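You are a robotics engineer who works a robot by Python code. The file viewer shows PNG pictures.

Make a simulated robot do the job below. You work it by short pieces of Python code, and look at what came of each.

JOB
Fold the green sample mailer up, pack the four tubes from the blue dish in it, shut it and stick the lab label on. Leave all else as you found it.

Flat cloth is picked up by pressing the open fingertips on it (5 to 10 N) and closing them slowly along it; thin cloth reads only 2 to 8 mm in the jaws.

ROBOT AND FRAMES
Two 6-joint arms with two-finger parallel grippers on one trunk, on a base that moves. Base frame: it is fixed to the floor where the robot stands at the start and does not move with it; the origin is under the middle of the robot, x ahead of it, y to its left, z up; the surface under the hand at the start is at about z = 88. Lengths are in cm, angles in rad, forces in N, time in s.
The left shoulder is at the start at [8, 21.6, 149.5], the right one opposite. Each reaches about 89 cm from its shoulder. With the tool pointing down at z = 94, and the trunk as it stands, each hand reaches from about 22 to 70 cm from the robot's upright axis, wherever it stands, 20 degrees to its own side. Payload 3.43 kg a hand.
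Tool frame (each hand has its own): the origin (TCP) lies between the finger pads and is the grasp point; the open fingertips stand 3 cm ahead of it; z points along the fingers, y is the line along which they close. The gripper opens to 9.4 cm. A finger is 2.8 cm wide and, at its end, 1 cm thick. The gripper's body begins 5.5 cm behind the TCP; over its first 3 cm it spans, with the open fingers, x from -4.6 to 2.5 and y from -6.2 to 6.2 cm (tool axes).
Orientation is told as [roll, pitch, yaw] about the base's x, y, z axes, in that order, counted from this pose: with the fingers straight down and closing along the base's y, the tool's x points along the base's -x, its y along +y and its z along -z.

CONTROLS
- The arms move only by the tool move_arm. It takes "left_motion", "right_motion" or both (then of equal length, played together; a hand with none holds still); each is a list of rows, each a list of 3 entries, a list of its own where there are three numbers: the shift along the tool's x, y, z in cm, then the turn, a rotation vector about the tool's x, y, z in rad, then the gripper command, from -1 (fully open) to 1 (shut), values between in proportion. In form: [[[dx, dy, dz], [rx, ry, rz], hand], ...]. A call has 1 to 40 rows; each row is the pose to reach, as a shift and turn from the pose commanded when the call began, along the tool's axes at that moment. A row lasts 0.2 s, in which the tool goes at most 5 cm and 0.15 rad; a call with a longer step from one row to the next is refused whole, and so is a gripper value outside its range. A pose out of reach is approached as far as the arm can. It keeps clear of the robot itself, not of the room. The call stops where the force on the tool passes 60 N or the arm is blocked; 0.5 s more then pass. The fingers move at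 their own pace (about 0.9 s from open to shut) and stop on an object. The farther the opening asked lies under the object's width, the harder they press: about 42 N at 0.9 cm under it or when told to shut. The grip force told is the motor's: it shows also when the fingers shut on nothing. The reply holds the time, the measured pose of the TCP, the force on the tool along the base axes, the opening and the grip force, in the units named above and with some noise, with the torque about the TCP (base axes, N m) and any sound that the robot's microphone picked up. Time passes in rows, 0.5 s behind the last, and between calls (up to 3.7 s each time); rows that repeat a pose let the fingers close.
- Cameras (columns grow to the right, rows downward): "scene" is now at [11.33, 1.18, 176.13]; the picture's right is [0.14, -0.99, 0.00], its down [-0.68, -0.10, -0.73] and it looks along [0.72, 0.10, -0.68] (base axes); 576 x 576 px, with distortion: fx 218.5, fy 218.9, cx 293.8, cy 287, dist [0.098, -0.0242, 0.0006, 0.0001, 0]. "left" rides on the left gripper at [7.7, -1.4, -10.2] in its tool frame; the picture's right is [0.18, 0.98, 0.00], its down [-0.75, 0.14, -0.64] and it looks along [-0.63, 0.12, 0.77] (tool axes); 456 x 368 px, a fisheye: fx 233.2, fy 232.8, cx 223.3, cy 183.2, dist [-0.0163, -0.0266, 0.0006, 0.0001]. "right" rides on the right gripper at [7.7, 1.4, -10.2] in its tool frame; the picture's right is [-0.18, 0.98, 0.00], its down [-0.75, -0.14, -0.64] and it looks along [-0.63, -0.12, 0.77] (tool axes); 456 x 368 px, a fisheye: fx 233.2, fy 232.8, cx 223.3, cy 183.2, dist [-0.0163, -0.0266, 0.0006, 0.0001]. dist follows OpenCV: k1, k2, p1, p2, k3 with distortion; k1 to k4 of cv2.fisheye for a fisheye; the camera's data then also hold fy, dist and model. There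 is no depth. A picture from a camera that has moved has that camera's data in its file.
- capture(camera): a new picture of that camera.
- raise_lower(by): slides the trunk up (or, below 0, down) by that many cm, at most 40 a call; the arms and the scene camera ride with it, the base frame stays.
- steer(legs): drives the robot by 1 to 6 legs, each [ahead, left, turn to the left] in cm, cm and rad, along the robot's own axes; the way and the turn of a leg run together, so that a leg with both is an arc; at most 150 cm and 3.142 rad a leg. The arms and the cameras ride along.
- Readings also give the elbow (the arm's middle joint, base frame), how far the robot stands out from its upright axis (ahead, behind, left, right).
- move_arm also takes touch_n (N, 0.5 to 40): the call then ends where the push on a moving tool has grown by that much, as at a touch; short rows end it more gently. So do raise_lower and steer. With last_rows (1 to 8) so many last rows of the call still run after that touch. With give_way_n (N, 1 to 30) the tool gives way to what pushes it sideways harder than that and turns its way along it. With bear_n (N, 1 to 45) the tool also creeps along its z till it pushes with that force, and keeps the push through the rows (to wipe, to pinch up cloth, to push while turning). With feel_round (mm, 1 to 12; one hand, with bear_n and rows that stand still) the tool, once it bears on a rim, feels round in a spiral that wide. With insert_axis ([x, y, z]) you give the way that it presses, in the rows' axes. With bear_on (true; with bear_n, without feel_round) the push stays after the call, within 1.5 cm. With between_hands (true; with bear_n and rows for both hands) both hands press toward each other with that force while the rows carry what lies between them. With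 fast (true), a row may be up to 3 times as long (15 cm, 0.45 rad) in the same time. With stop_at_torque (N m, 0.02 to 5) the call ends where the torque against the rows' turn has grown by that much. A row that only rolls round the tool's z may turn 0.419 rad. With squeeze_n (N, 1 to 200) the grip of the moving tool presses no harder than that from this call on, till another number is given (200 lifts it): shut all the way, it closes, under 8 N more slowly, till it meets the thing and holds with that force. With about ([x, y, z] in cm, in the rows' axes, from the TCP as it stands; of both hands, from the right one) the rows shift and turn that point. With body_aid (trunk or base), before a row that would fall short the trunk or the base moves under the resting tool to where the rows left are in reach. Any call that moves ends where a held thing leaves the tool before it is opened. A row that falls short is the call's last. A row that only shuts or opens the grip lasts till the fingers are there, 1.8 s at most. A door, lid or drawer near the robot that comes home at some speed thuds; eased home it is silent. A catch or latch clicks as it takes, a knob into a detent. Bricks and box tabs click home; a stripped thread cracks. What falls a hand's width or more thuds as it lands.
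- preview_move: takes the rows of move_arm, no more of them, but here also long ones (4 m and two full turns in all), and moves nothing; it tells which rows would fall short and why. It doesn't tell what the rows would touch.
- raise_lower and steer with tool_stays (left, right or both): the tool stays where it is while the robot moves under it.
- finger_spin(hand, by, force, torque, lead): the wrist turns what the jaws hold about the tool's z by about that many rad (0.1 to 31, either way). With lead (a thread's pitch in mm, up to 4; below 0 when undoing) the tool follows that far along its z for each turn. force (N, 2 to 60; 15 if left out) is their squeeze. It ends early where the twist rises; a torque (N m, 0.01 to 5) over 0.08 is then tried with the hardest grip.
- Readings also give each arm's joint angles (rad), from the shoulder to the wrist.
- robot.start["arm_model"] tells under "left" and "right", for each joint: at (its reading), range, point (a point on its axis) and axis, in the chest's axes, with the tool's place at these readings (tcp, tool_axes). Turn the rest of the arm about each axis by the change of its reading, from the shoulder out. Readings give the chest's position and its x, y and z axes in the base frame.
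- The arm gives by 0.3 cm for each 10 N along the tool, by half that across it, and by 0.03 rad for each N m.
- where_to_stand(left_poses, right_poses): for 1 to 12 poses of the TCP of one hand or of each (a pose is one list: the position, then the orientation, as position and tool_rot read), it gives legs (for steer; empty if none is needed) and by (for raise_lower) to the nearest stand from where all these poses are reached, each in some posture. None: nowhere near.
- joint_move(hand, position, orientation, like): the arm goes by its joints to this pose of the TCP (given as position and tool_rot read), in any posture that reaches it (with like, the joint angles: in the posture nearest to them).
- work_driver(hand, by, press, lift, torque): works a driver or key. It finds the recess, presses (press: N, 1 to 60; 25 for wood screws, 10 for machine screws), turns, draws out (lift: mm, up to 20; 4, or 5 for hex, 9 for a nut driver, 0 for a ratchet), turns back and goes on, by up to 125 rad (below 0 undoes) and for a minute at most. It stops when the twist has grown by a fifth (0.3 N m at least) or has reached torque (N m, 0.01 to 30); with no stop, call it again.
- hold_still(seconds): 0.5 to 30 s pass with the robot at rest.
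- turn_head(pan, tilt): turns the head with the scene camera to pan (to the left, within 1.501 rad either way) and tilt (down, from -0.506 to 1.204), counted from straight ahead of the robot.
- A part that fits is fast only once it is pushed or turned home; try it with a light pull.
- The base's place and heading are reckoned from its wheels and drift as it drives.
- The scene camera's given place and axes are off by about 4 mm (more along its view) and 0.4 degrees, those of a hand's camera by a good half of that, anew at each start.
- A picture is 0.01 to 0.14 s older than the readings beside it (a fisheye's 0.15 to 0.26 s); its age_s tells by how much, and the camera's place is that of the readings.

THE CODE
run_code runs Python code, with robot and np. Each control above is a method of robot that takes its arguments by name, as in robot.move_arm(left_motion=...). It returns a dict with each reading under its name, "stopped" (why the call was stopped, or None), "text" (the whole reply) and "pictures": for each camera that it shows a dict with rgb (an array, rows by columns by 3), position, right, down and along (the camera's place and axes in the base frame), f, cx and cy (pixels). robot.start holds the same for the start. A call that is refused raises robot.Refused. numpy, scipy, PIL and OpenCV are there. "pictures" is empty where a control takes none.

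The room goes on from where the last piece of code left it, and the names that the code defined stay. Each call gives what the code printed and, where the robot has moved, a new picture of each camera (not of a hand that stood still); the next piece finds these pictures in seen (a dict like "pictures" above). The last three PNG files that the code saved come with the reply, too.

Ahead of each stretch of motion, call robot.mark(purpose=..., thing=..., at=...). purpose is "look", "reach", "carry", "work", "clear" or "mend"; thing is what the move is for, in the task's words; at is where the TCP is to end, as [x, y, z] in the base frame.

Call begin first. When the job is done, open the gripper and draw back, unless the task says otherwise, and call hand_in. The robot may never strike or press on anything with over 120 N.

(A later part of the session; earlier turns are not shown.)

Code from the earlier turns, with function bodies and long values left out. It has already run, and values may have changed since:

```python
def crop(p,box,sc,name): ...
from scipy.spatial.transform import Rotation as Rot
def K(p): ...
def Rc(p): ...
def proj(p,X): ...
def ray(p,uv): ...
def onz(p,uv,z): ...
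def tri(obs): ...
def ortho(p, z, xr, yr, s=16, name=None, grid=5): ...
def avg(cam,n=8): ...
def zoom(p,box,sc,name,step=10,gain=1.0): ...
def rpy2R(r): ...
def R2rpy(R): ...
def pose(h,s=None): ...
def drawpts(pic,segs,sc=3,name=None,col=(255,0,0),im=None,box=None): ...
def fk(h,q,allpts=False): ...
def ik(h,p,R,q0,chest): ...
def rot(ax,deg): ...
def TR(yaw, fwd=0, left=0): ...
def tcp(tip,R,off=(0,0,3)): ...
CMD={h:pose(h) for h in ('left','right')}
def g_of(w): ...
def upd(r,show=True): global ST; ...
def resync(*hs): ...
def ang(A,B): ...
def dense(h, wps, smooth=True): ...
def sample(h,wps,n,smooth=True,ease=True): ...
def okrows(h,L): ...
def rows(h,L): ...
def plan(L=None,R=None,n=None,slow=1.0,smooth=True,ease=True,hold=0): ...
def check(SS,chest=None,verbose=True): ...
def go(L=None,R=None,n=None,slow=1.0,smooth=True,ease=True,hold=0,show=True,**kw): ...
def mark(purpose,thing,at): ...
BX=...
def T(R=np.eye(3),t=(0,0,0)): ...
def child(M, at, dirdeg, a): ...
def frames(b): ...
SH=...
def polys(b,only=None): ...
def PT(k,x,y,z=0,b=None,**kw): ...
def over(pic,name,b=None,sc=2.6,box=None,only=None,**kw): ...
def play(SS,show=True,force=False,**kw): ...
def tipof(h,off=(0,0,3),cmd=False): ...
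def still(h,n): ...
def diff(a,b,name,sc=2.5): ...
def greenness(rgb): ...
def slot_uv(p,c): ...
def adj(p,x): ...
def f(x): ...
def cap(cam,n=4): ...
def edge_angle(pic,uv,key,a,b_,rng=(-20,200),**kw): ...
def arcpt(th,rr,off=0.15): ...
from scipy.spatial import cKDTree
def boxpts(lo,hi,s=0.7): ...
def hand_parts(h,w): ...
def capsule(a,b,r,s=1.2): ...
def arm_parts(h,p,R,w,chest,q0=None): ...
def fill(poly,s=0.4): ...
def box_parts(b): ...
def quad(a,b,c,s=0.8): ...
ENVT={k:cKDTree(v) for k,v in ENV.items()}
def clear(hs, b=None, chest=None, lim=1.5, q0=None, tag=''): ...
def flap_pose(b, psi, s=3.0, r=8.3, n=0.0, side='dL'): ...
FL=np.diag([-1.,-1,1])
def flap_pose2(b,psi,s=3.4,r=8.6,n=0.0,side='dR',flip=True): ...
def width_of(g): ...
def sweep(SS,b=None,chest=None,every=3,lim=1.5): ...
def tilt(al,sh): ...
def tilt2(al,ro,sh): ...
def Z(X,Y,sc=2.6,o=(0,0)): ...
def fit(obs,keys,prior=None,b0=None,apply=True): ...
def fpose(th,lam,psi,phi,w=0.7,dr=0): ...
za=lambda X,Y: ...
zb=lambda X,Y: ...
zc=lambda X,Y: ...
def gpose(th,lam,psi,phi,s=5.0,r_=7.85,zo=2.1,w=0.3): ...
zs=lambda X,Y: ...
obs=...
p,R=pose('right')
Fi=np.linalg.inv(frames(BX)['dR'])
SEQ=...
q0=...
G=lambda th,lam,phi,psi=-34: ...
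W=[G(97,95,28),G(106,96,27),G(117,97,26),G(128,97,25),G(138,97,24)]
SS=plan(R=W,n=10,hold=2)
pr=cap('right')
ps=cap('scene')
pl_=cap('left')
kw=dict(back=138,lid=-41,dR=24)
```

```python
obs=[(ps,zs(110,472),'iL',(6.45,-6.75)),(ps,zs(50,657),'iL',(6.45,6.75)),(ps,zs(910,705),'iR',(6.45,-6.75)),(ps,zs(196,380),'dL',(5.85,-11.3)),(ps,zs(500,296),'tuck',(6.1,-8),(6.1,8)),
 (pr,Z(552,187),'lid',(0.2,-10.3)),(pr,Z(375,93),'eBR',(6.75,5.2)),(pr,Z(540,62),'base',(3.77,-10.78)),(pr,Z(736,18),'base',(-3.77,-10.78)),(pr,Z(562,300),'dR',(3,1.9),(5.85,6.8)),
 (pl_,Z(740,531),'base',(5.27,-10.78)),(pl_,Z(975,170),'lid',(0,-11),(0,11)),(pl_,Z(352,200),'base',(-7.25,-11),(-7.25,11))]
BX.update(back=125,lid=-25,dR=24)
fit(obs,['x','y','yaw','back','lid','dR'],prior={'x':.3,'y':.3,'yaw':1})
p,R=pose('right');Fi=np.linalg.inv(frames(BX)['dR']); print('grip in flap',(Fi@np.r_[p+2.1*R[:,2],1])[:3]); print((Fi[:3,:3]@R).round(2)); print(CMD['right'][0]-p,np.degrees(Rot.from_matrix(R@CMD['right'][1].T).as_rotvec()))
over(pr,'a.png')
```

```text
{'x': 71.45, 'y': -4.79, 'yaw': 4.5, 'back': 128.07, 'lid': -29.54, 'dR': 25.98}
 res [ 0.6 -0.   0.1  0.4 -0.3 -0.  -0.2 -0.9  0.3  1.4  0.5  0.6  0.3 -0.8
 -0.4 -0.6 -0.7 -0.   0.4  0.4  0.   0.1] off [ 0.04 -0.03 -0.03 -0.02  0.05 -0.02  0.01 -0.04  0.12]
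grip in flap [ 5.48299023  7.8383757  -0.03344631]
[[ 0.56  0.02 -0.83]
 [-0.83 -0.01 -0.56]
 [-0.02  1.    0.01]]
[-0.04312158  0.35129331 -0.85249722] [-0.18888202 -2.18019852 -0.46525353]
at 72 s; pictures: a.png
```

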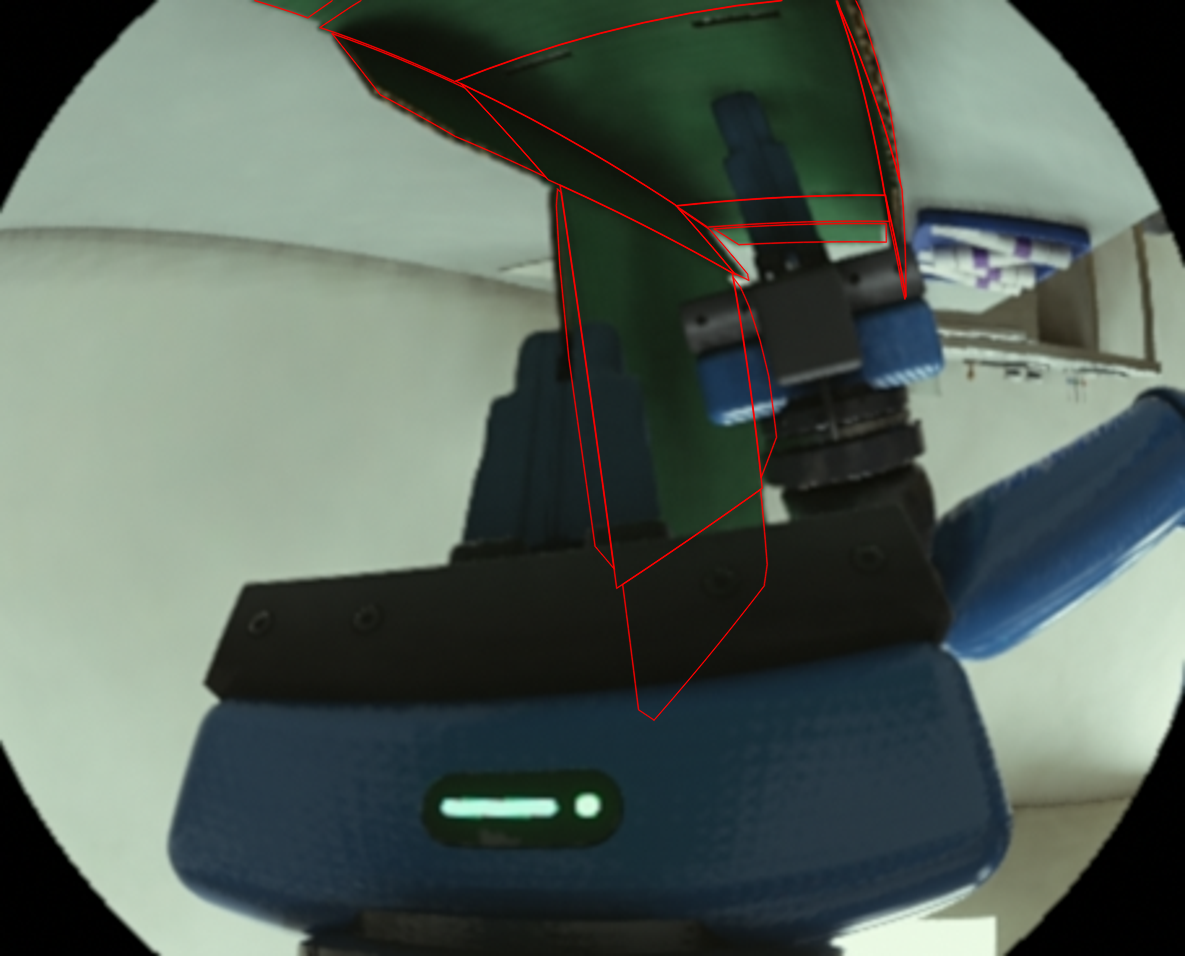

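```python
p,R=CMD['right']; d=PT('lid',0,-10.3,back=136)-PT('lid',0,-10.3); print(d)
Rr=rot('z',BX['yaw'])@rot('y',1.0)@rot('z',-BX['yaw'])
r=go(R=[(p+d*1.1+[0.1,0,-0.05],Rr@R)],n=4,hold=2,touch_n=8)
pr=cap('right'); over(pr,'a.png',back=135,lid=-37)
```

```text
[-0.69119601 -0.05439831 -0.62504745]
t 73.8 stopped: None chest [12.87, -12.22, 136.01]
  left [69.3, -8.57, 91.16] [ 0.267  0.004 -1.566] F [-3.6, 6.9, 34.4] T [0.12, 0.0, 0.0] w 0.0 gf 32.9
  right [70.65, -21.63, 101.27] [-0.265 -1.015  1.443] F [1.2, -5.9, 13.1] T [0.52, -0.8, -0.27] w 0.2 gf 41.9
  | right joints allow a turn about the tool's z of: [4.014, -1.745]
at 74 s; pictures: scene, right, a.png
```

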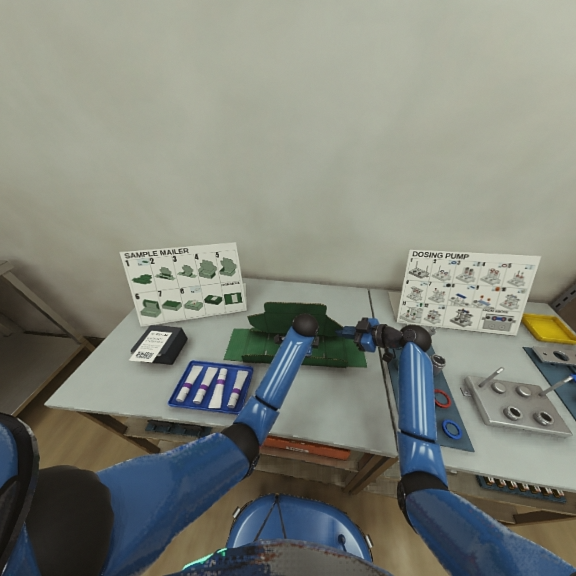

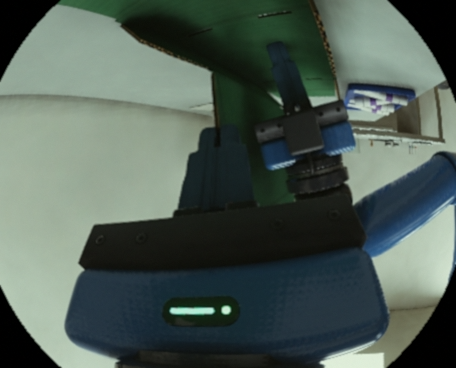

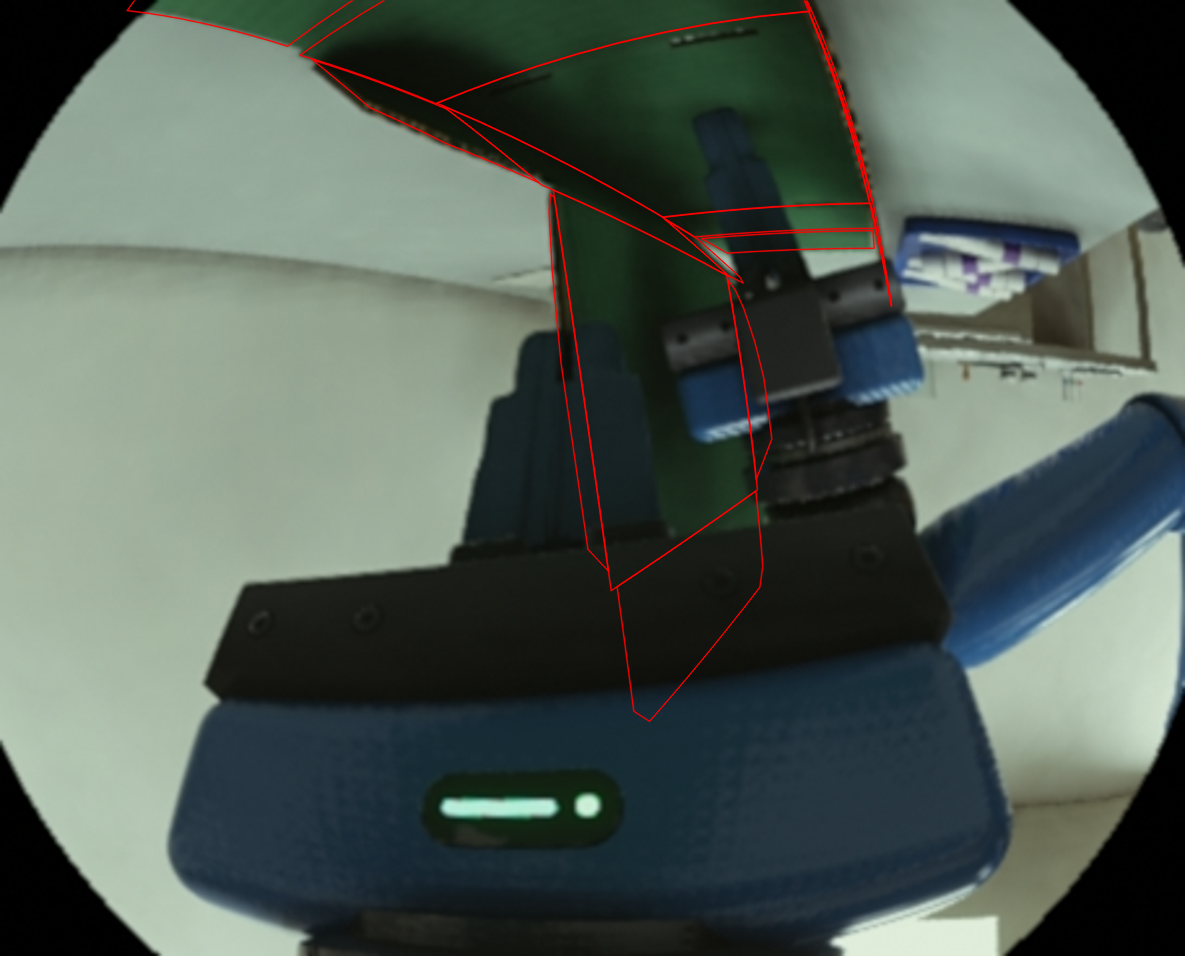

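```python
G=lambda th,lam,phi,psi=-34:gpose(th,lam,psi,phi,5.45,7.8)
SEQ=[(125,95,23),(110,90,17),(98,86,8),(91,83,-3)]
q0=None
for s in SEQ:
    q0=clear({'right':(*G(*s),0.3)},None,q0=q0,tag=str(s),lim=2.5)
SS=plan(R=[G(*s) for s in SEQ],slow=1.6); check(SS)
mark('work','green sample mailer',G(*SEQ[-1])[0])
r=play(SS)
```

```text
(125, 95, 23) R e0.0 m0.42
(110, 90, 17) R e0.0 m0.32
(98, 86, 8) R e0.0 m0.23; R.cam/piston 2.1
(91, 83, -3) R e0.0 m0.23
right rows 8 err 0.00 margin 0.21 jump 0.26 elbow 102.2 q [ 0.07  1.03  0.    0.48  0.96 -1.77 -1.63]
t 75.9 stopped: None chest [13.02, -12.12, 136.06]
  left [69.34, -8.57, 91.16] [ 0.261  0.003 -1.564] F [-5.5, 5.7, 35.7] T [0.06, 0.14, 0.02] w 0.0 gf 32.1
  right [81.21, -21.51, 103.96] [ 0.215 -0.959  1.523] F [0.2, -2.2, -8.9] T [0.3, 0.01, -0.13] w 0.15 gf 42.0
  | right joints allow a turn about the tool's z of: [4.538, -1.396]
at 76 s; pictures: scene, right
```

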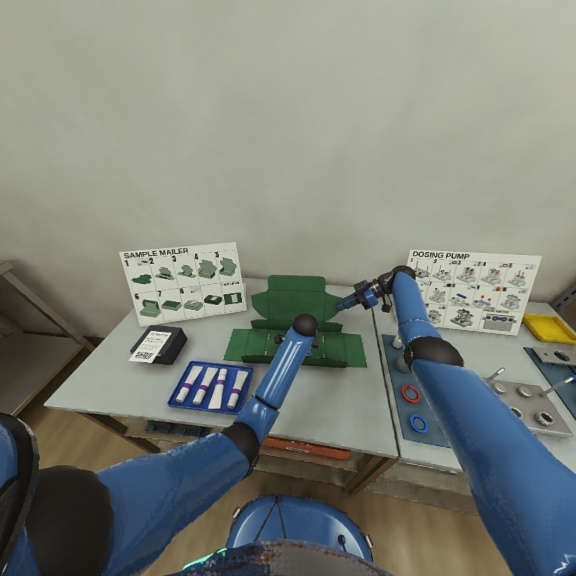

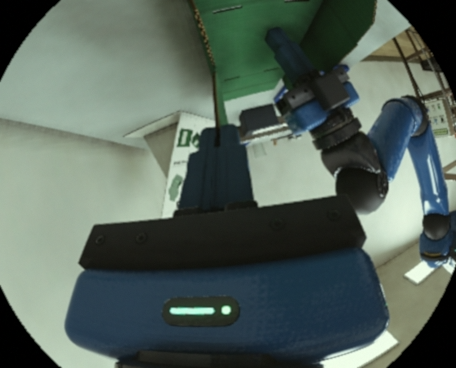

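```python
resync('right'); p,R=pose('right'); g=g_of(4)
CMDr=CMD['right']
mark('clear','green sample mailer',p-3*R[:,2])
r=play({'right':[(p,R,g),(p,R,g),(p-1.2*R[:,2],R,g),(p-2.6*R[:,2]+[-0.3,0,0],R,g),(p-3.2*R[:,2]+[-0.6,0,0],R,g)]})
pr=cap('right'); ps=cap('scene'); pl_=cap('left')
BX.update(back=89,lid=-8,dR=15)
over(pr,'a.png'); over(pl_,'b.png'); over(ps,'c.png',box=(215,250,400,390),sc=6)
```

```text
t 77.5 stopped: None chest [12.95, -12.11, 135.92]
  left [69.35, -8.56, 91.16] [ 0.264  0.002 -1.563] F [-5.1, 4.6, 33.9] T [0.08, 0.08, 0.03] w 0.0 gf 32.2
  right [81.35, -24.09, 105.84] [ 0.205 -0.953  1.528] F [-0.3, 0.4, -0.7] T [0.01, 0.02, 0.01] w 3.95 gf 0.1
  | right joints allow a turn about the tool's z of: [4.538, -1.396]
at 77 s; pictures: scene, right, a.png, b.png, c.png
```

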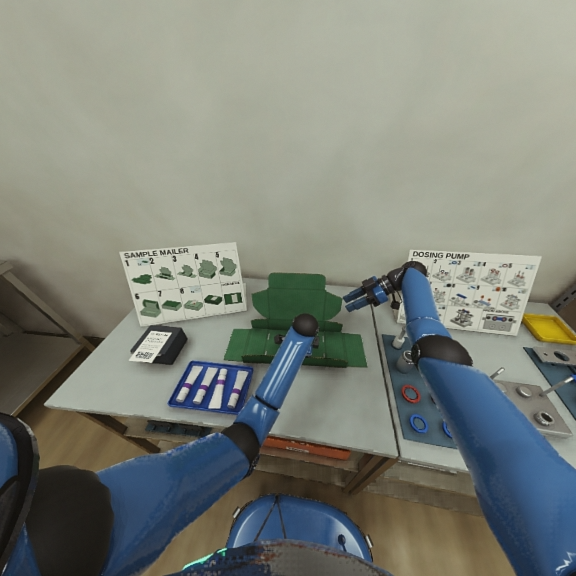

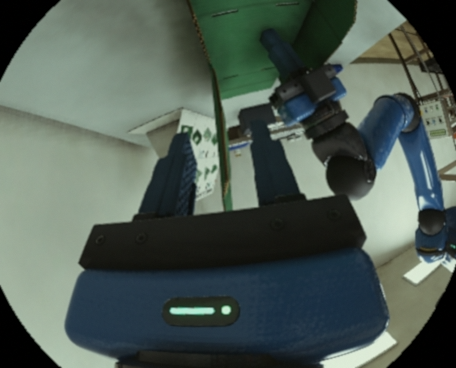

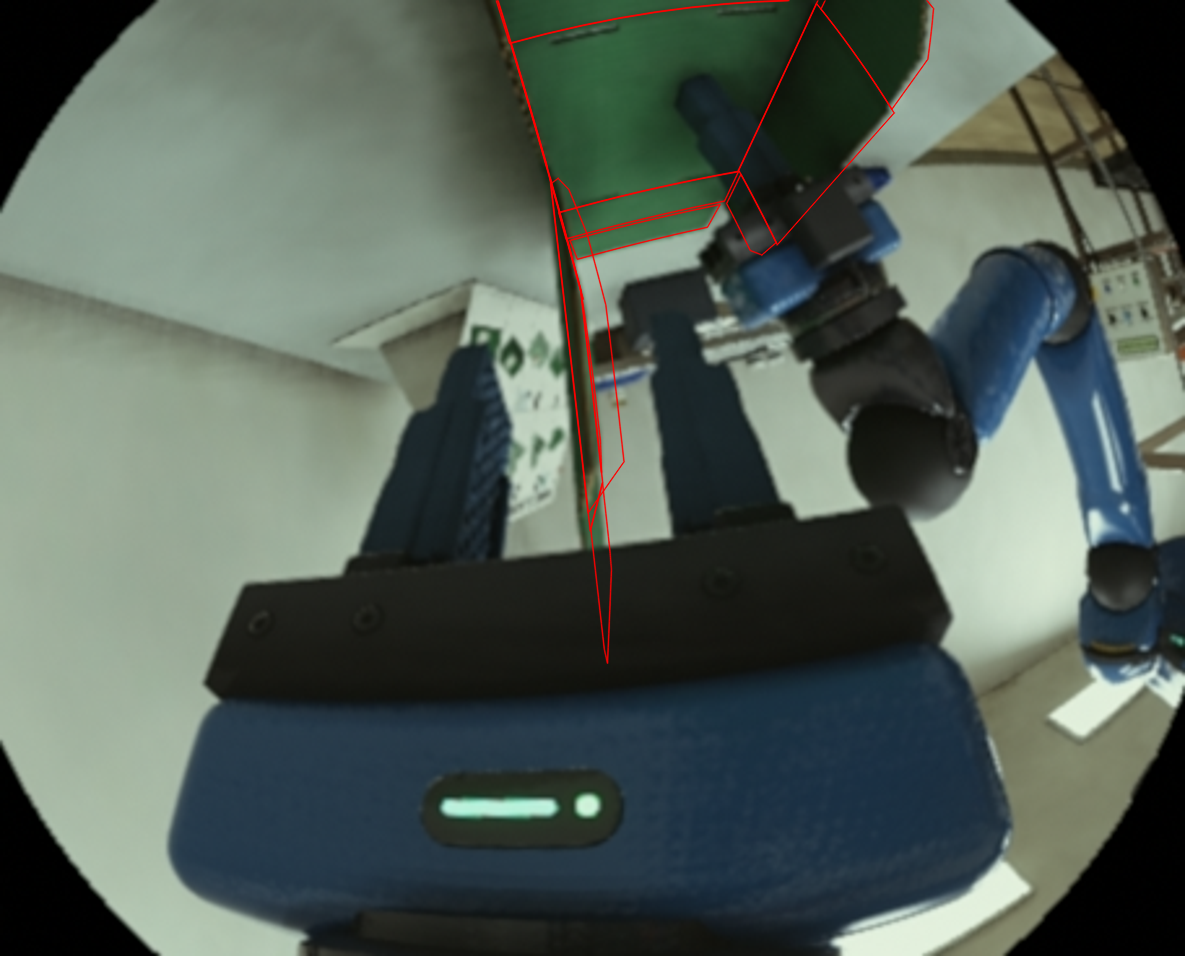

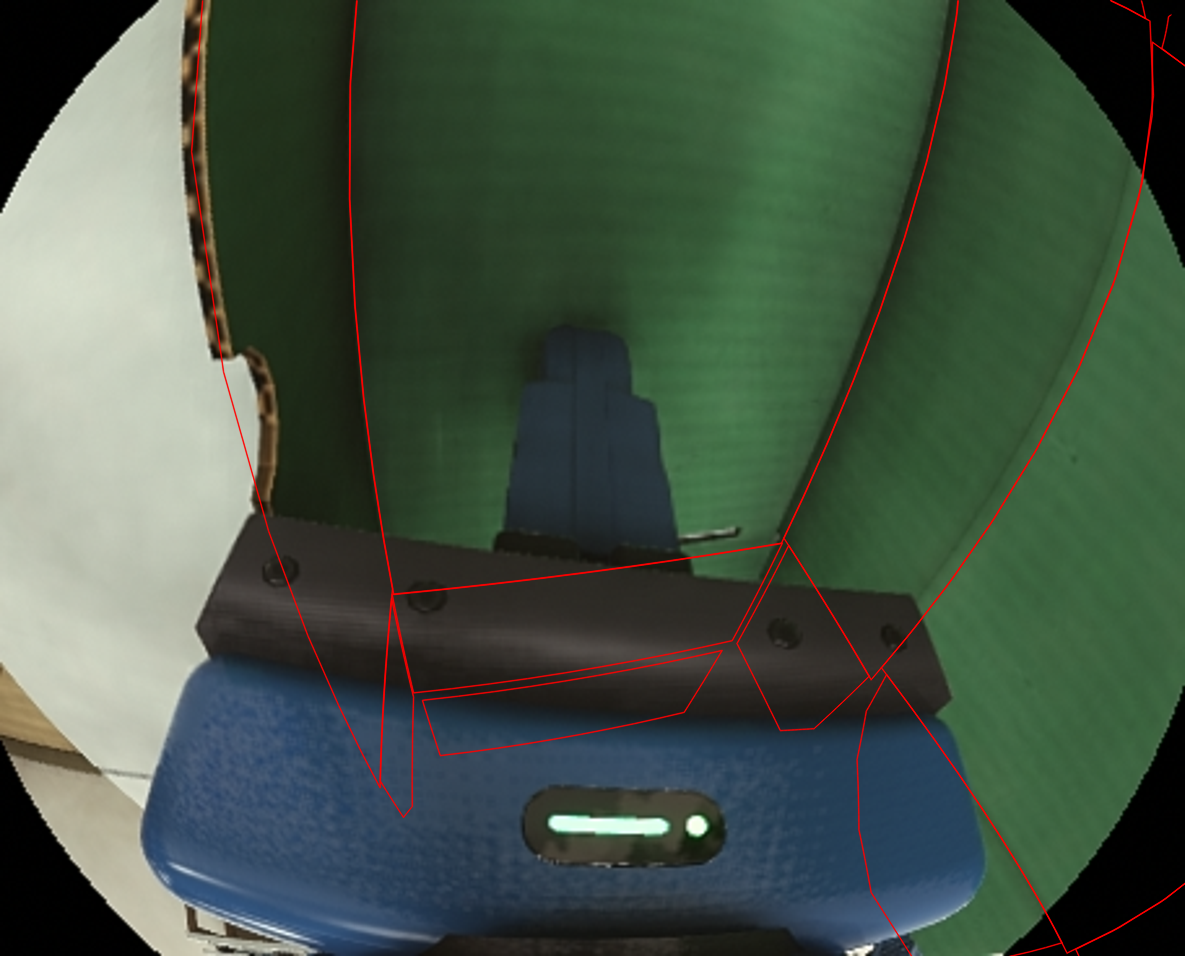

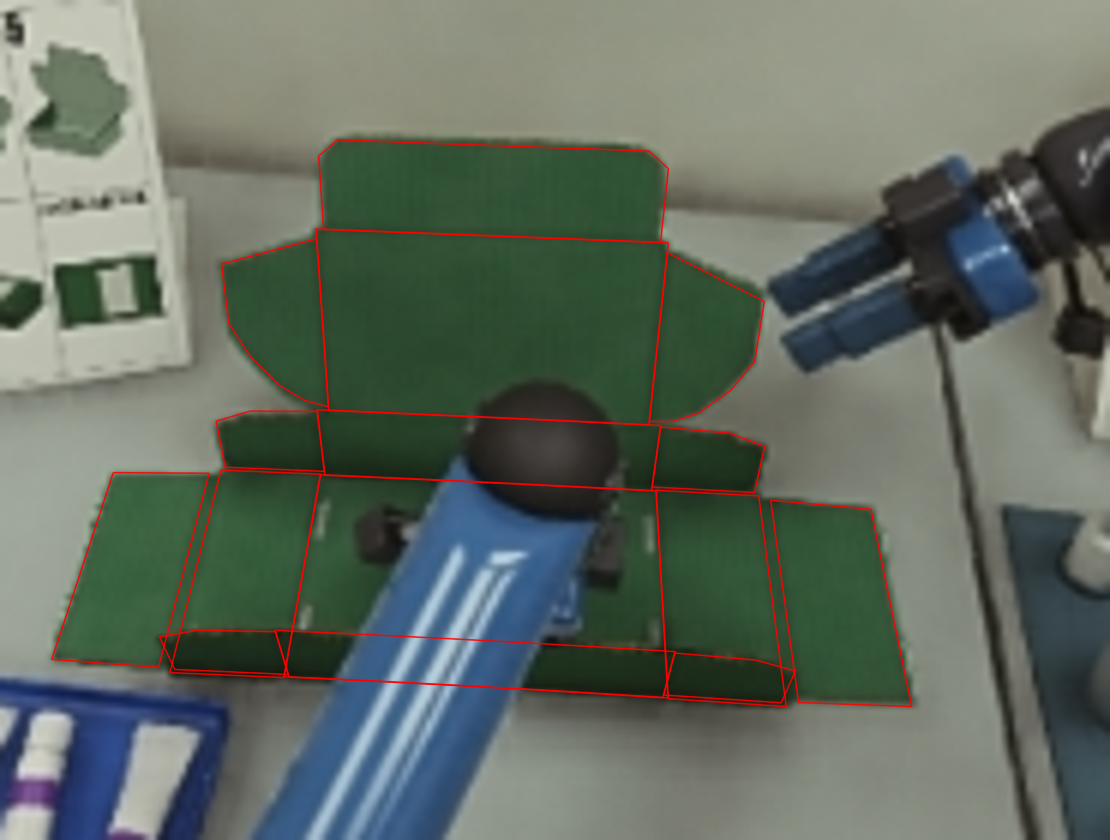

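```python
BX.update(back=89,lid=-8,dR=8,front=82,x=71.45,y=-4.8,yaw=4.5)
from matplotlib.path import Path as MPath
```

```text
Traceback (most recent call last):
  File "code55", line 3, in <module>
    from matplotlib.path import Path as MPath
ModuleNotFoundError: No module named 'matplotlib'
at 77 s; pictures: none, as the robot has not moved
```

```python
BX.update(back=89,lid=-8,dR=8,front=82,x=71.45,y=-4.8,yaw=4.5)
def inpoly(poly,P_):
    poly=np.array(poly,float); x,y=P_[:,0],P_[:,1]; c=np.zeros(len(P_),bool)
    for (x1,y1),(x2,y2) in zip(poly,np.roll(poly,-1,0)):
        if y1!=y2: c^=((y1>y)!=(y2>y))&(x<(x2-x1)*(y-y1)/(y2-y1)+x1)
    return c
def fingerpts(w,which='both'):
    f=np.r_[boxpts([-1.4,w/2,0],[1.4,w/2+0.95,2.8],.15),boxpts([-1.4,w/2,2.8],[1.4,w/2+0.7,3],.15),boxpts([-1.4,w/2,-5.5],[1.4,w/2+1.5,0],.25)]
    return {'+':f,'-':f*[1,-1,1],'both':np.r_[f,f*[1,-1,1]]}[which]
def touchpose(b,k,x,y,R,w=0,which='both',ref=(0,0,3),gap=0.0,side=-1):
    # the tool point ref lies over panel point (x,y); the fingers touch the outer (-1) or inner (+1) face
    F=frames(b)[k]; p=(F@np.array([x,y,0,1.]))[:3]-R@np.array(ref,float)
    L=(fingerpts(w,which)@R.T+p-F[:3,3])@F[:3,:3]; m=inpoly(SH[k],L)
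    d=(-0.28-gap-L[m,2].max()) if side<0 else (gap-L[m,2].min())
    return p+F[:3,2]*d
def BR(R,b=None): return rot('z',(b or BX)['yaw'])@R
def UV(u,v,h=0,b=None): return PT('base',u,v,h-0.28,b=b)
LH=BR(TR(-90,0,-20)); pH=tcp(UV(0,6.5,0.8),LH)
ch=[13.3,-12.1,148]
for nm,RE in (('y0',BR(TR(0,25,38))),('y45',BR(TR(45,25,38))),('y90',BR(TR(90,25,38)))):
    print(nm); q0=None
    for a in (0,25,50,90,137):
        b=dict(BX,eBR=a); p=touchpose(b,'eBR',4.9,3.6,RE)
        q0=clear({'right':(p,RE,0),'left':(pH,LH,0)},b,ch,q0=q0,tag=str(a),lim=1.5)
    print(q0['right'].round(2))
```

```text
y0
0 R e0.0 m0.73; L e0.0 m0.51; R.f+/eBR 0.2; R.f-/eBR 0.3; R.body/dR 1.0; L.f+/table 0.3; L.f+/base 0.2; L.f-/table 0.3; L.f-/base 0.2
25 R e0.0 m0.92; L e0.0 m0.51; R.f+/eBR 0.3; R.f-/eBR 0.5; L.f+/table 0.3; L.f+/base 0.2; L.f-/table 0.3; L.f-/base 0.2
50 R e0.0 m0.89; L e0.0 m0.51; R.f+/eBR 0.2; R.f-/eBR 0.7; L.f+/table 0.3; L.f+/base 0.2; L.f-/table 0.3; L.f-/base 0.2
90 R e0.0 m0.90; L e0.0 m0.51; R.f+/eBR 0.2; R.f-/eBR 0.8; L.f+/table 0.3; L.f+/base 0.2; L.f-/table 0.3; L.f-/base 0.2
137 R e0.0 m0.97; L e0.0 m0.51; R.f+/eBR 0.0; R.f-/eBR 0.6; L.f+/table 0.3; L.f+/base 0.2; L.f-/table 0.3; L.f-/base 0.2
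[-0.15  0.29  0.    1.22  0.65 -1.04  0.02]
y45
0 R e0.0 m0.66; L e0.0 m0.51; R.f+/eBR 0.3; R.f-/eBR 1.3; R.body/dR 0.4; L.f+/table 0.3; L.f+/base 0.2; L.f-/table 0.3; L.f-/base 0.2
25 R e0.0 m0.92; L e0.0 m0.51; R.f+/eBR 0.1; R.f-/eBR 1.0; L.f+/table 0.3; L.f+/base 0.2; L.f-/table 0.3; L.f-/base 0.2
50 R e0.0 m0.89; L e0.0 m0.51; R.f+/eBR 0.1; R.f-/eBR 1.0; L.f+/table 0.3; L.f+/base 0.2; L.f-/table 0.3; L.f-/base 0.2
90 R e0.0 m0.90; L e0.0 m0.51; R.f+/eBR 0.1; R.f-/eBR 0.7; L.f+/table 0.3; L.f+/base 0.2; L.f-/table 0.3; L.f-/base 0.2
137 R e0.0 m0.97; L e0.0 m0.51; R.f+/eBR 0.2; R.f-/eBR 0.2; R.cam/eFR 1.1; L.f+/table 0.3; L.f+/base 0.2; L.f-/table 0.3; L.f-/base 0.2
[-0.15  0.29  0.    1.21  0.65 -1.04 -0.76]
y90
0 R e0.0 m0.72; L e0.0 m0.51; R.f+/eBR 0.2; L.f+/table 0.3; L.f+/base 0.2; L.f-/table 0.3; L.f-/base 0.2
25 R e0.0 m0.92; L e0.0 m0.51; R.f+/eBR 0.2; R.f-/eBR 1.1; L.f+/table 0.3; L.f+/base 0.2; L.f-/table 0.3; L.f-/base 0.2
50 R e0.0 m0.89; L e0.0 m0.51; R.f+/eBR 0.2; R.f-/eBR 0.9; L.f+/table 0.3; L.f+/base 0.2; L.f-/table 0.3; L.f-/base 0.2
90 R e0.0 m0.90; L e0.0 m0.51; R.f+/eBR 0.2; R.f-/eBR 0.4; L.f+/table 0.3; L.f+/base 0.2; L.f-/table 0.3; L.f-/base 0.2
137 R e0.0 m0.97; L e0.0 m0.51; R.f+/eBR 0.5; R.f-/eBR 0.2; L.f+/table 0.3; L.f+/base 0.2; L.f-/table 0.3; L.f-/base 0.2
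[-0.15  0.29  0.    1.22  0.65 -1.04 -1.55]
at 77 s; pictures: none, as the robot has not moved
```

```python
RE=BR(TR(90,25,38)); RE2=BR(TR(90,10,38))
q0=None
for a in (0,25,50,90,137):
    b=dict(BX,eFR=a,eBR=90); p=touchpose(b,'eFR',4.9,-3.6,RE2)
    q0=clear({'right':(p,RE2,0)},b,ch,q0=q0,tag=str(a),lim=1.5)
pB0=touchpose(BX,'eBR',5.1,3.6,RE,gap=0.8)
pl=pose('left')[0]
SS=plan(L=[(pl+[0.2,0,1.8],TR(-90,12),1),(tcp(UV(-0.8,2,2.6),BR(TR(-90,6,-10))),BR(TR(-90,6,-10))),(pH+[0,0.3,1.0],LH)],
        R=[(pB0+[-0.5,-5,7],BR(TR(90,10,48)),0.7),(pB0+[0.2,-3.6,2.2],RE,1),(pB0,RE,1)])
check(SS); sweep(SS,BX,every=2,lim=1.2)
```

```text
0 R e0.0 m0.50; R.f+/eFR 1.1; R.f-/eFR 0.2
25 R e0.0 m0.50; R.f+/eFR 0.9; R.f-/eFR 0.2
50 R e0.0 m0.52; R.f+/eFR 0.6; R.f-/eFR 0.2
90 R e0.0 m0.58; R.f+/eFR 0.2; R.f-/eFR 0.3
137 R e0.0 m0.63; R.f+/eFR 0.2; R.f-/eFR 0.9
left rows 7 err 0.00 margin 0.13 jump 0.11 elbow 103.3 q [ 0.01  0.42  0.    1.5   0.37 -1.88 -1.38]
right rows 7 err 0.00 margin 0.15 jump 0.15 elbow 106.9 q [ 0.    0.55  0.    1.19  0.66 -1.32 -1.53]
0 L e0.0 m0.29; R e0.0 m0.15; L.f+/table 0.5; L.f+/base 0.3; L.f-/table 0.3; L.f-/base 0.1; L.body/front 0.6
2 L e0.0 m0.19; R e0.0 m0.31; R.cam/piston 0.1
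4 L e0.0 m0.14; R e0.0 m0.57; R.cam/piston 0.2
6 L e0.0 m0.13; R e0.0 m0.69; L.f+/base 1.2; L.f-/base 1.2; R.f+/eBR 0.8
at 77 s; pictures: none, as the robot has not moved
```

```python
def mind(h,p,R,w,b,skip=()):
    o={k:v@R.T+p for k,v in hand_parts(h,w).items()}; o['wrist']=capsule(p-R[:,2]*17,p-R[:,2]*20.5,4.7)
    A=np.concatenate(list(o.values())); e=min(t.query(A,distance_upper_bound=8)[0].min() for t in ENVT.values())
    B=np.concatenate([v for k,v in box_parts(b).items() if k not in skip]); return round(min(e,8),1),round(cKDTree(B).query(A)[0].min(),1)
for yw in (0,30,60,90):
  for fw,lf in ((15,38),(25,38),(15,48),(25,48)):
    R_=BR(TR(yw,fw,lf)); p=touchpose(BX,'eBR',5.3,3.6,R_,gap=0.8)
    print(yw,fw,lf,[mind('right',p+d,R_,0,BX,('eBR',)) for d in ([0,0,0],[0,-1.5,3],[0,-2.5,7])])
```

```text
0 15 38 [(np.float64(5.4), np.float64(1.3)), (np.float64(5.3), np.float64(2.7)), (np.float64(7.0), np.float64(3.0))]
0 25 38 [(np.float64(5.1), np.float64(1.3)), (np.float64(5.5), np.float64(2.5)), (np.float64(6.8), np.float64(2.9))]
0 15 48 [(np.float64(1.9), np.float64(2.9)), (np.float64(3.2), np.float64(4.1)), (np.float64(4.5), np.float64(3.0))]
0 25 48 [(np.float64(1.7), np.float64(2.8)), (np.float64(2.8), np.float64(4.0)), (np.float64(4.5), np.float64(3.2))]
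30 15 38 [(np.float64(5.5), np.float64(0.8)), (np.float64(5.5), np.float64(2.0)), (np.float64(7.1), np.float64(3.6))]
30 25 38 [(np.float64(5.1), np.float64(0.5)), (np.float64(4.9), np.float64(1.6)), (np.float64(6.5), np.float64(3.5))]
30 15 48 [(np.float64(2.0), np.float64(2.5)), (np.float64(3.3), np.float64(3.8)), (np.float64(4.9), np.float64(3.6))]
30 25 48 [(np.float64(1.6), np.float64(2.0)), (np.float64(2.8), np.float64(3.4)), (np.float64(4.0), np.float64(3.9))]
60 15 38 [(np.float64(2.4), np.float64(0.9)), (np.float64(1.2), np.float64(2.3)), (np.float64(2.2), np.float64(3.0))]
60 25 38 [(np.float64(4.0), np.float64(1.0)), (np.float64(2.8), np.float64(2.1)), (np.float64(2.8), np.float64(3.1))]
60 15 48 [(np.float64(1.7), np.float64(2.3)), (np.float64(0.7), np.float64(3.8)), (np.float64(0.2), np.float64(3.2))]
60 25 48 [(np.float64(1.7), np.float64(2.3)), (np.float64(2.0), np.float64(3.5)), (np.float64(1.9), np.float64(3.5))]
90 15 38 [(np.float64(1.3), np.float64(2.0)), (np.float64(0.3), np.float64(3.2)), (np.float64(1.2), np.float64(2.6))]
90 25 38 [(np.float64(1.7), np.float64(1.9)), (np.float64(0.3), np.float64(2.9)), (np.float64(1.1), np.float64(3.0))]
90 15 48 [(np.float64(0.8), np.float64(3.0)), (np.float64(0.2), np.float64(3.8)), (np.float64(0.1), np.float64(2.7))]
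90 25 48 [(np.float64(1.1), np.float64(3.4)), (np.float64(0.2), np.float64(4.1)), (np.float64(0.2), np.float64(3.3))]
at 77 s; pictures: none, as the robot has not moved
```

```python
RE=BR(TR(0,20,40)); RE2=BR(TR(0,10,38))
pB0=touchpose(BX,'eBR',5.2,3.5,RE,gap=0.8)
SS=plan(L=[(pl+[0.2,0,1.8],TR(-90,12),1),(tcp(UV(-0.8,2,2.6),BR(TR(-90,6,-10))),BR(TR(-90,6,-10))),(pH+[0,0.3,1.0],LH)],
        R=[([80,-25,104],BR(TR(60,10,46)),0.8),(pB0+[-0.3,-3,6],BR(TR(20,17,42)),1),(pB0+[0,-1.3,2.6],RE,1),(pB0,RE,1)])
check(SS); sweep(SS,BX,every=2,lim=1.6)
```

```text
left rows 14 err 0.00 margin 0.13 jump 0.05 elbow 103.1 q [ 0.01  0.42  0.    1.5   0.37 -1.88 -1.38]
right rows 14 err 0.00 margin 0.14 jump 0.16 elbow 108.2 q [ 0.02  0.6   0.    1.1   0.7  -1.39  0.01]
0 L e0.0 m0.31; R e0.0 m0.14; L.f+/table -0.2; L.f+/base 0.0; L.f-/table -0.5; L.f-/base 0.0; L.body/front 0.1
2 L e0.0 m0.22; R e0.0 m0.17
4 L e0.0 m0.20; R e0.0 m0.23; R.f+/dR 1.5
6 L e0.0 m0.17; R e0.0 m0.30; R.f+/dR 1.6
8 L e0.0 m0.15; R e0.0 m0.39
10 L e0.0 m0.14; R e0.0 m0.47
12 L e0.0 m0.13; R e0.0 m0.59; L.f+/table 1.4; L.f+/base 1.3; L.f-/table 1.4; L.f-/base 1.3; R.f+/eBR 1.4; R.f-/eBR 1.3
13 L e0.0 m0.13; R e0.0 m0.62; L.f+/table 1.3; L.f+/base 1.2; L.f-/table 1.3; L.f-/base 1.2; R.f+/eBR 0.9; R.f-/eBR 0.9; R.body/dR 1.6
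at 77 s; pictures: none, as the robot has not moved
```

```python
mark('reach','green sample mailer',pB0)
r=play(SS)
r=upd(robot.raise_lower(by=12,tool_stays='both'),show=False); resync()
mark('work','green sample mailer',pH+[0,0,-0.2])
r=play(still('left',7),bear_n=35,bear_on=True); resync('right')
pr=cap('right'); ps=cap('scene'); pl_=cap('left')
over(pr,'a.png'); over(pl_,'b.png'); over(ps,'c.png',box=(215,270,400,410),sc=6)
```

```text
t 80.7 stopped: None chest [13.49, -12.05, 136.04]
  left [70.93, 2.91, 91.63] [-0.006 -0.353 -1.493] F [0.0, 0.0, -0.5] T [0.0, 0.01, 0.01] w 0.0 gf 33.1
  right [83.18, -22.03, 93.55] [ 0.725 -0.269 -0.142] F [0.5, -0.2, 0.0] T [0.02, -0.02, 0.02] w 0.0 gf 32.8
  | left joints allow a turn about the tool's z of: [1.571, -4.363] | right joints allow a turn about the tool's z of: [2.967, -2.967]
t 84.9 stopped: None chest [12.92, -12.03, 147.93]
  left [70.84, 2.89, 91.57] [ 0.003 -0.338 -1.493] F [-9.6, 12.7, 32.9] T [0.5, 0.26, 0.02] w 0.0 gf 32.7
  right [82.79, -22.18, 93.89] [ 0.724 -0.272 -0.15 ] F [0.0, 0.1, 0.5] T [0.03, 0.0, 0.02] w 0.0 gf 32.1
  | left joints allow a turn about the tool's z of: [1.396, -4.538]
at 85 s; pictures: scene, right, left, a.png, b.png, c.png
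```

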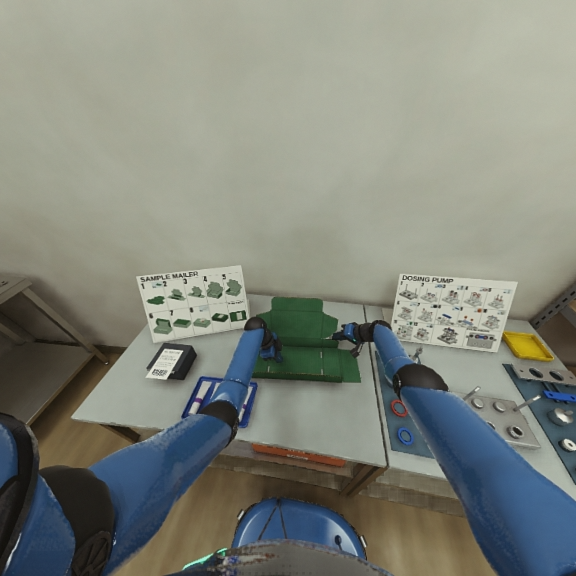

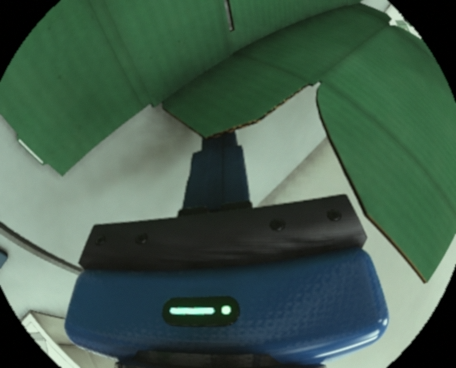

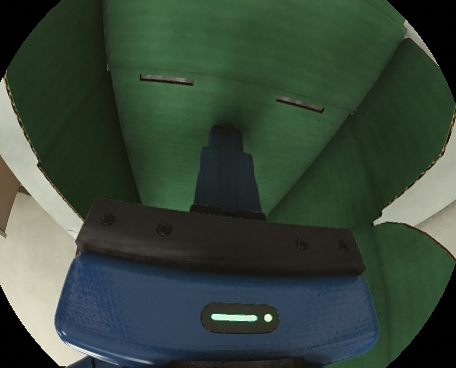

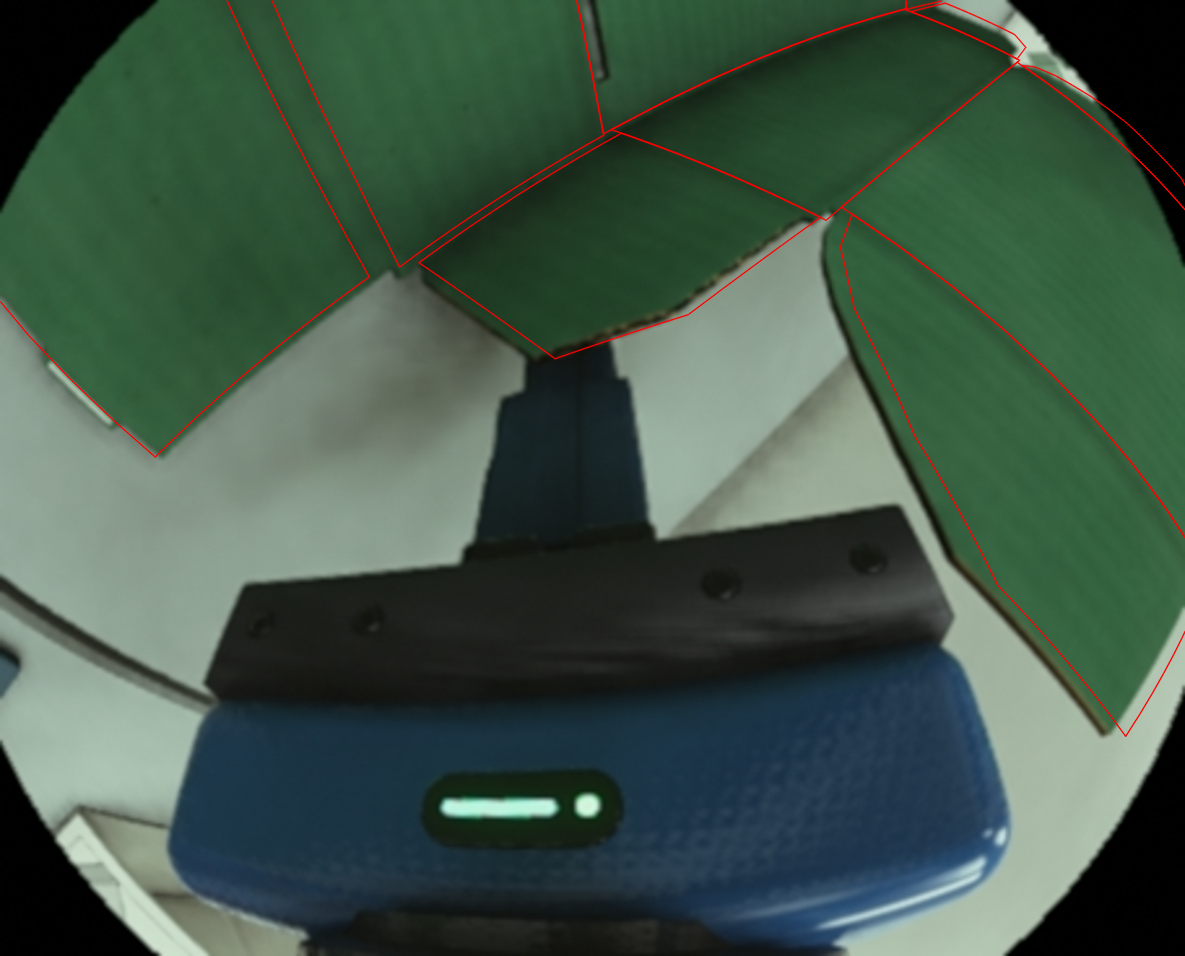

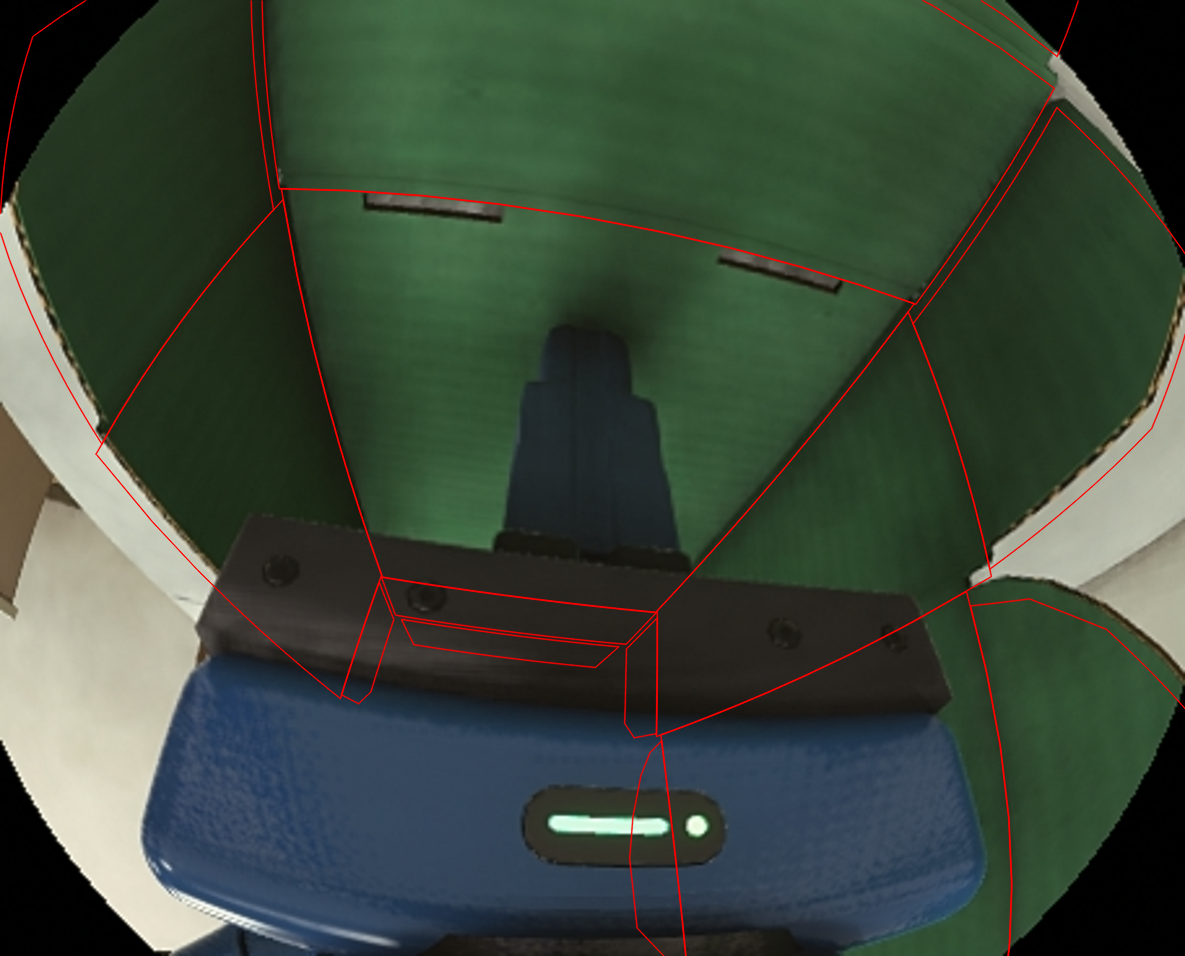

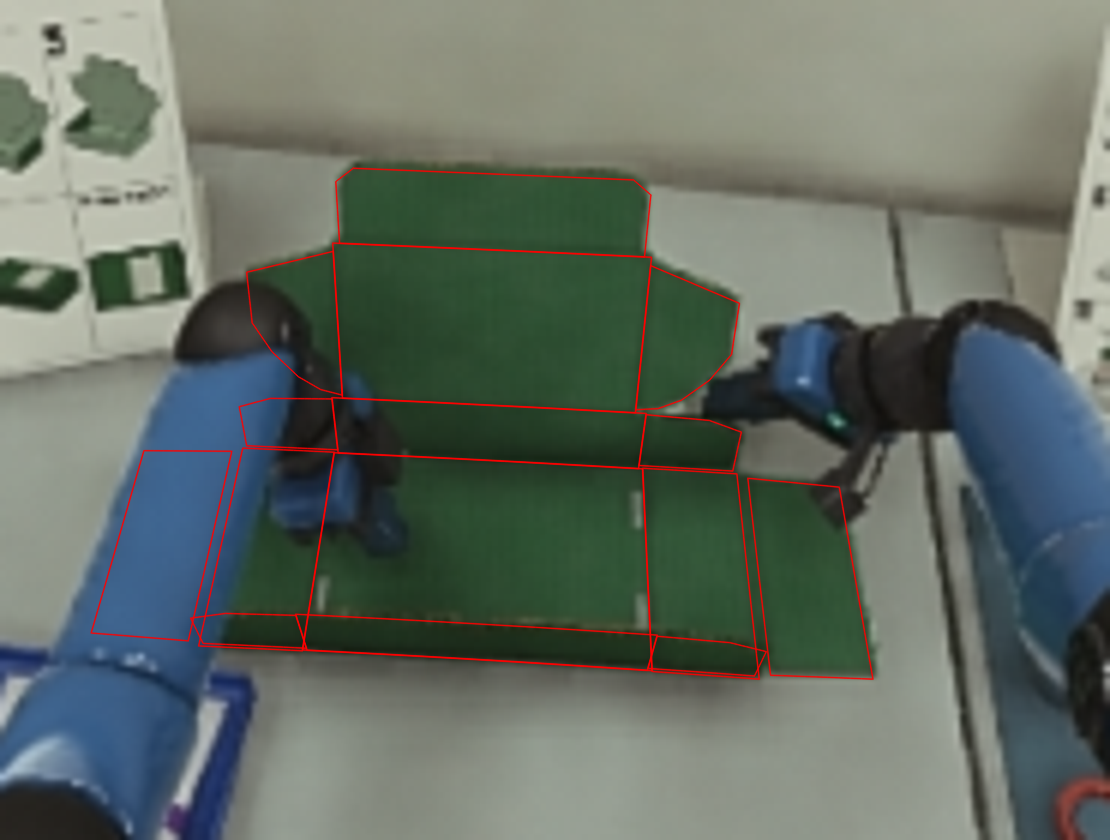

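```python
def earpose(k,a,R_,rad=4.9,h=3.5,gap=0):
    sg={'eBR':1,'eFR':-1,'eBL':-1,'eFL':1}[k]
    return touchpose(dict(BX,**{k:a}),k,rad,sg*h,R_,gap=gap),R_
W=[earpose('eBR',a,RE) for a in (0,20,45,70,95,120,142)]
SS=plan(R=W,n=11,hold=2); check(SS)
mark('work','green sample mailer',W[-1][0])
r=play(SS)
pr=cap('right'); ps=cap('scene'); pl_=cap('left')
over(pr,'a.png',eBR=142); over(ps,'c.png',box=(215,270,400,410),sc=6,eBR=142)
```

```text
right rows 13 err 0.00 margin 0.41 jump 0.17 elbow 115.1 q [-0.13  0.37  0.    1.1   0.71 -1.11 -0.03]
t 87.6 stopped: None chest [13.16, -12.48, 147.86]
  left [71.19, 2.75, 91.49] [ 0.009 -0.325 -1.494] F [-4.3, 16.9, 30.0] T [0.64, 0.12, -0.01] w 0.0 gf 33.1
  right [74.6, -15.99, 94.07] [ 0.721 -0.276 -0.171] F [6.8, -29.8, 0.4] T [-0.15, -0.2, -0.39] w 0.0 gf 32.5
  | right joints allow a turn about the tool's z of: [2.967, -2.967]
at 88 s; pictures: scene, right, left, a.png, c.png
```

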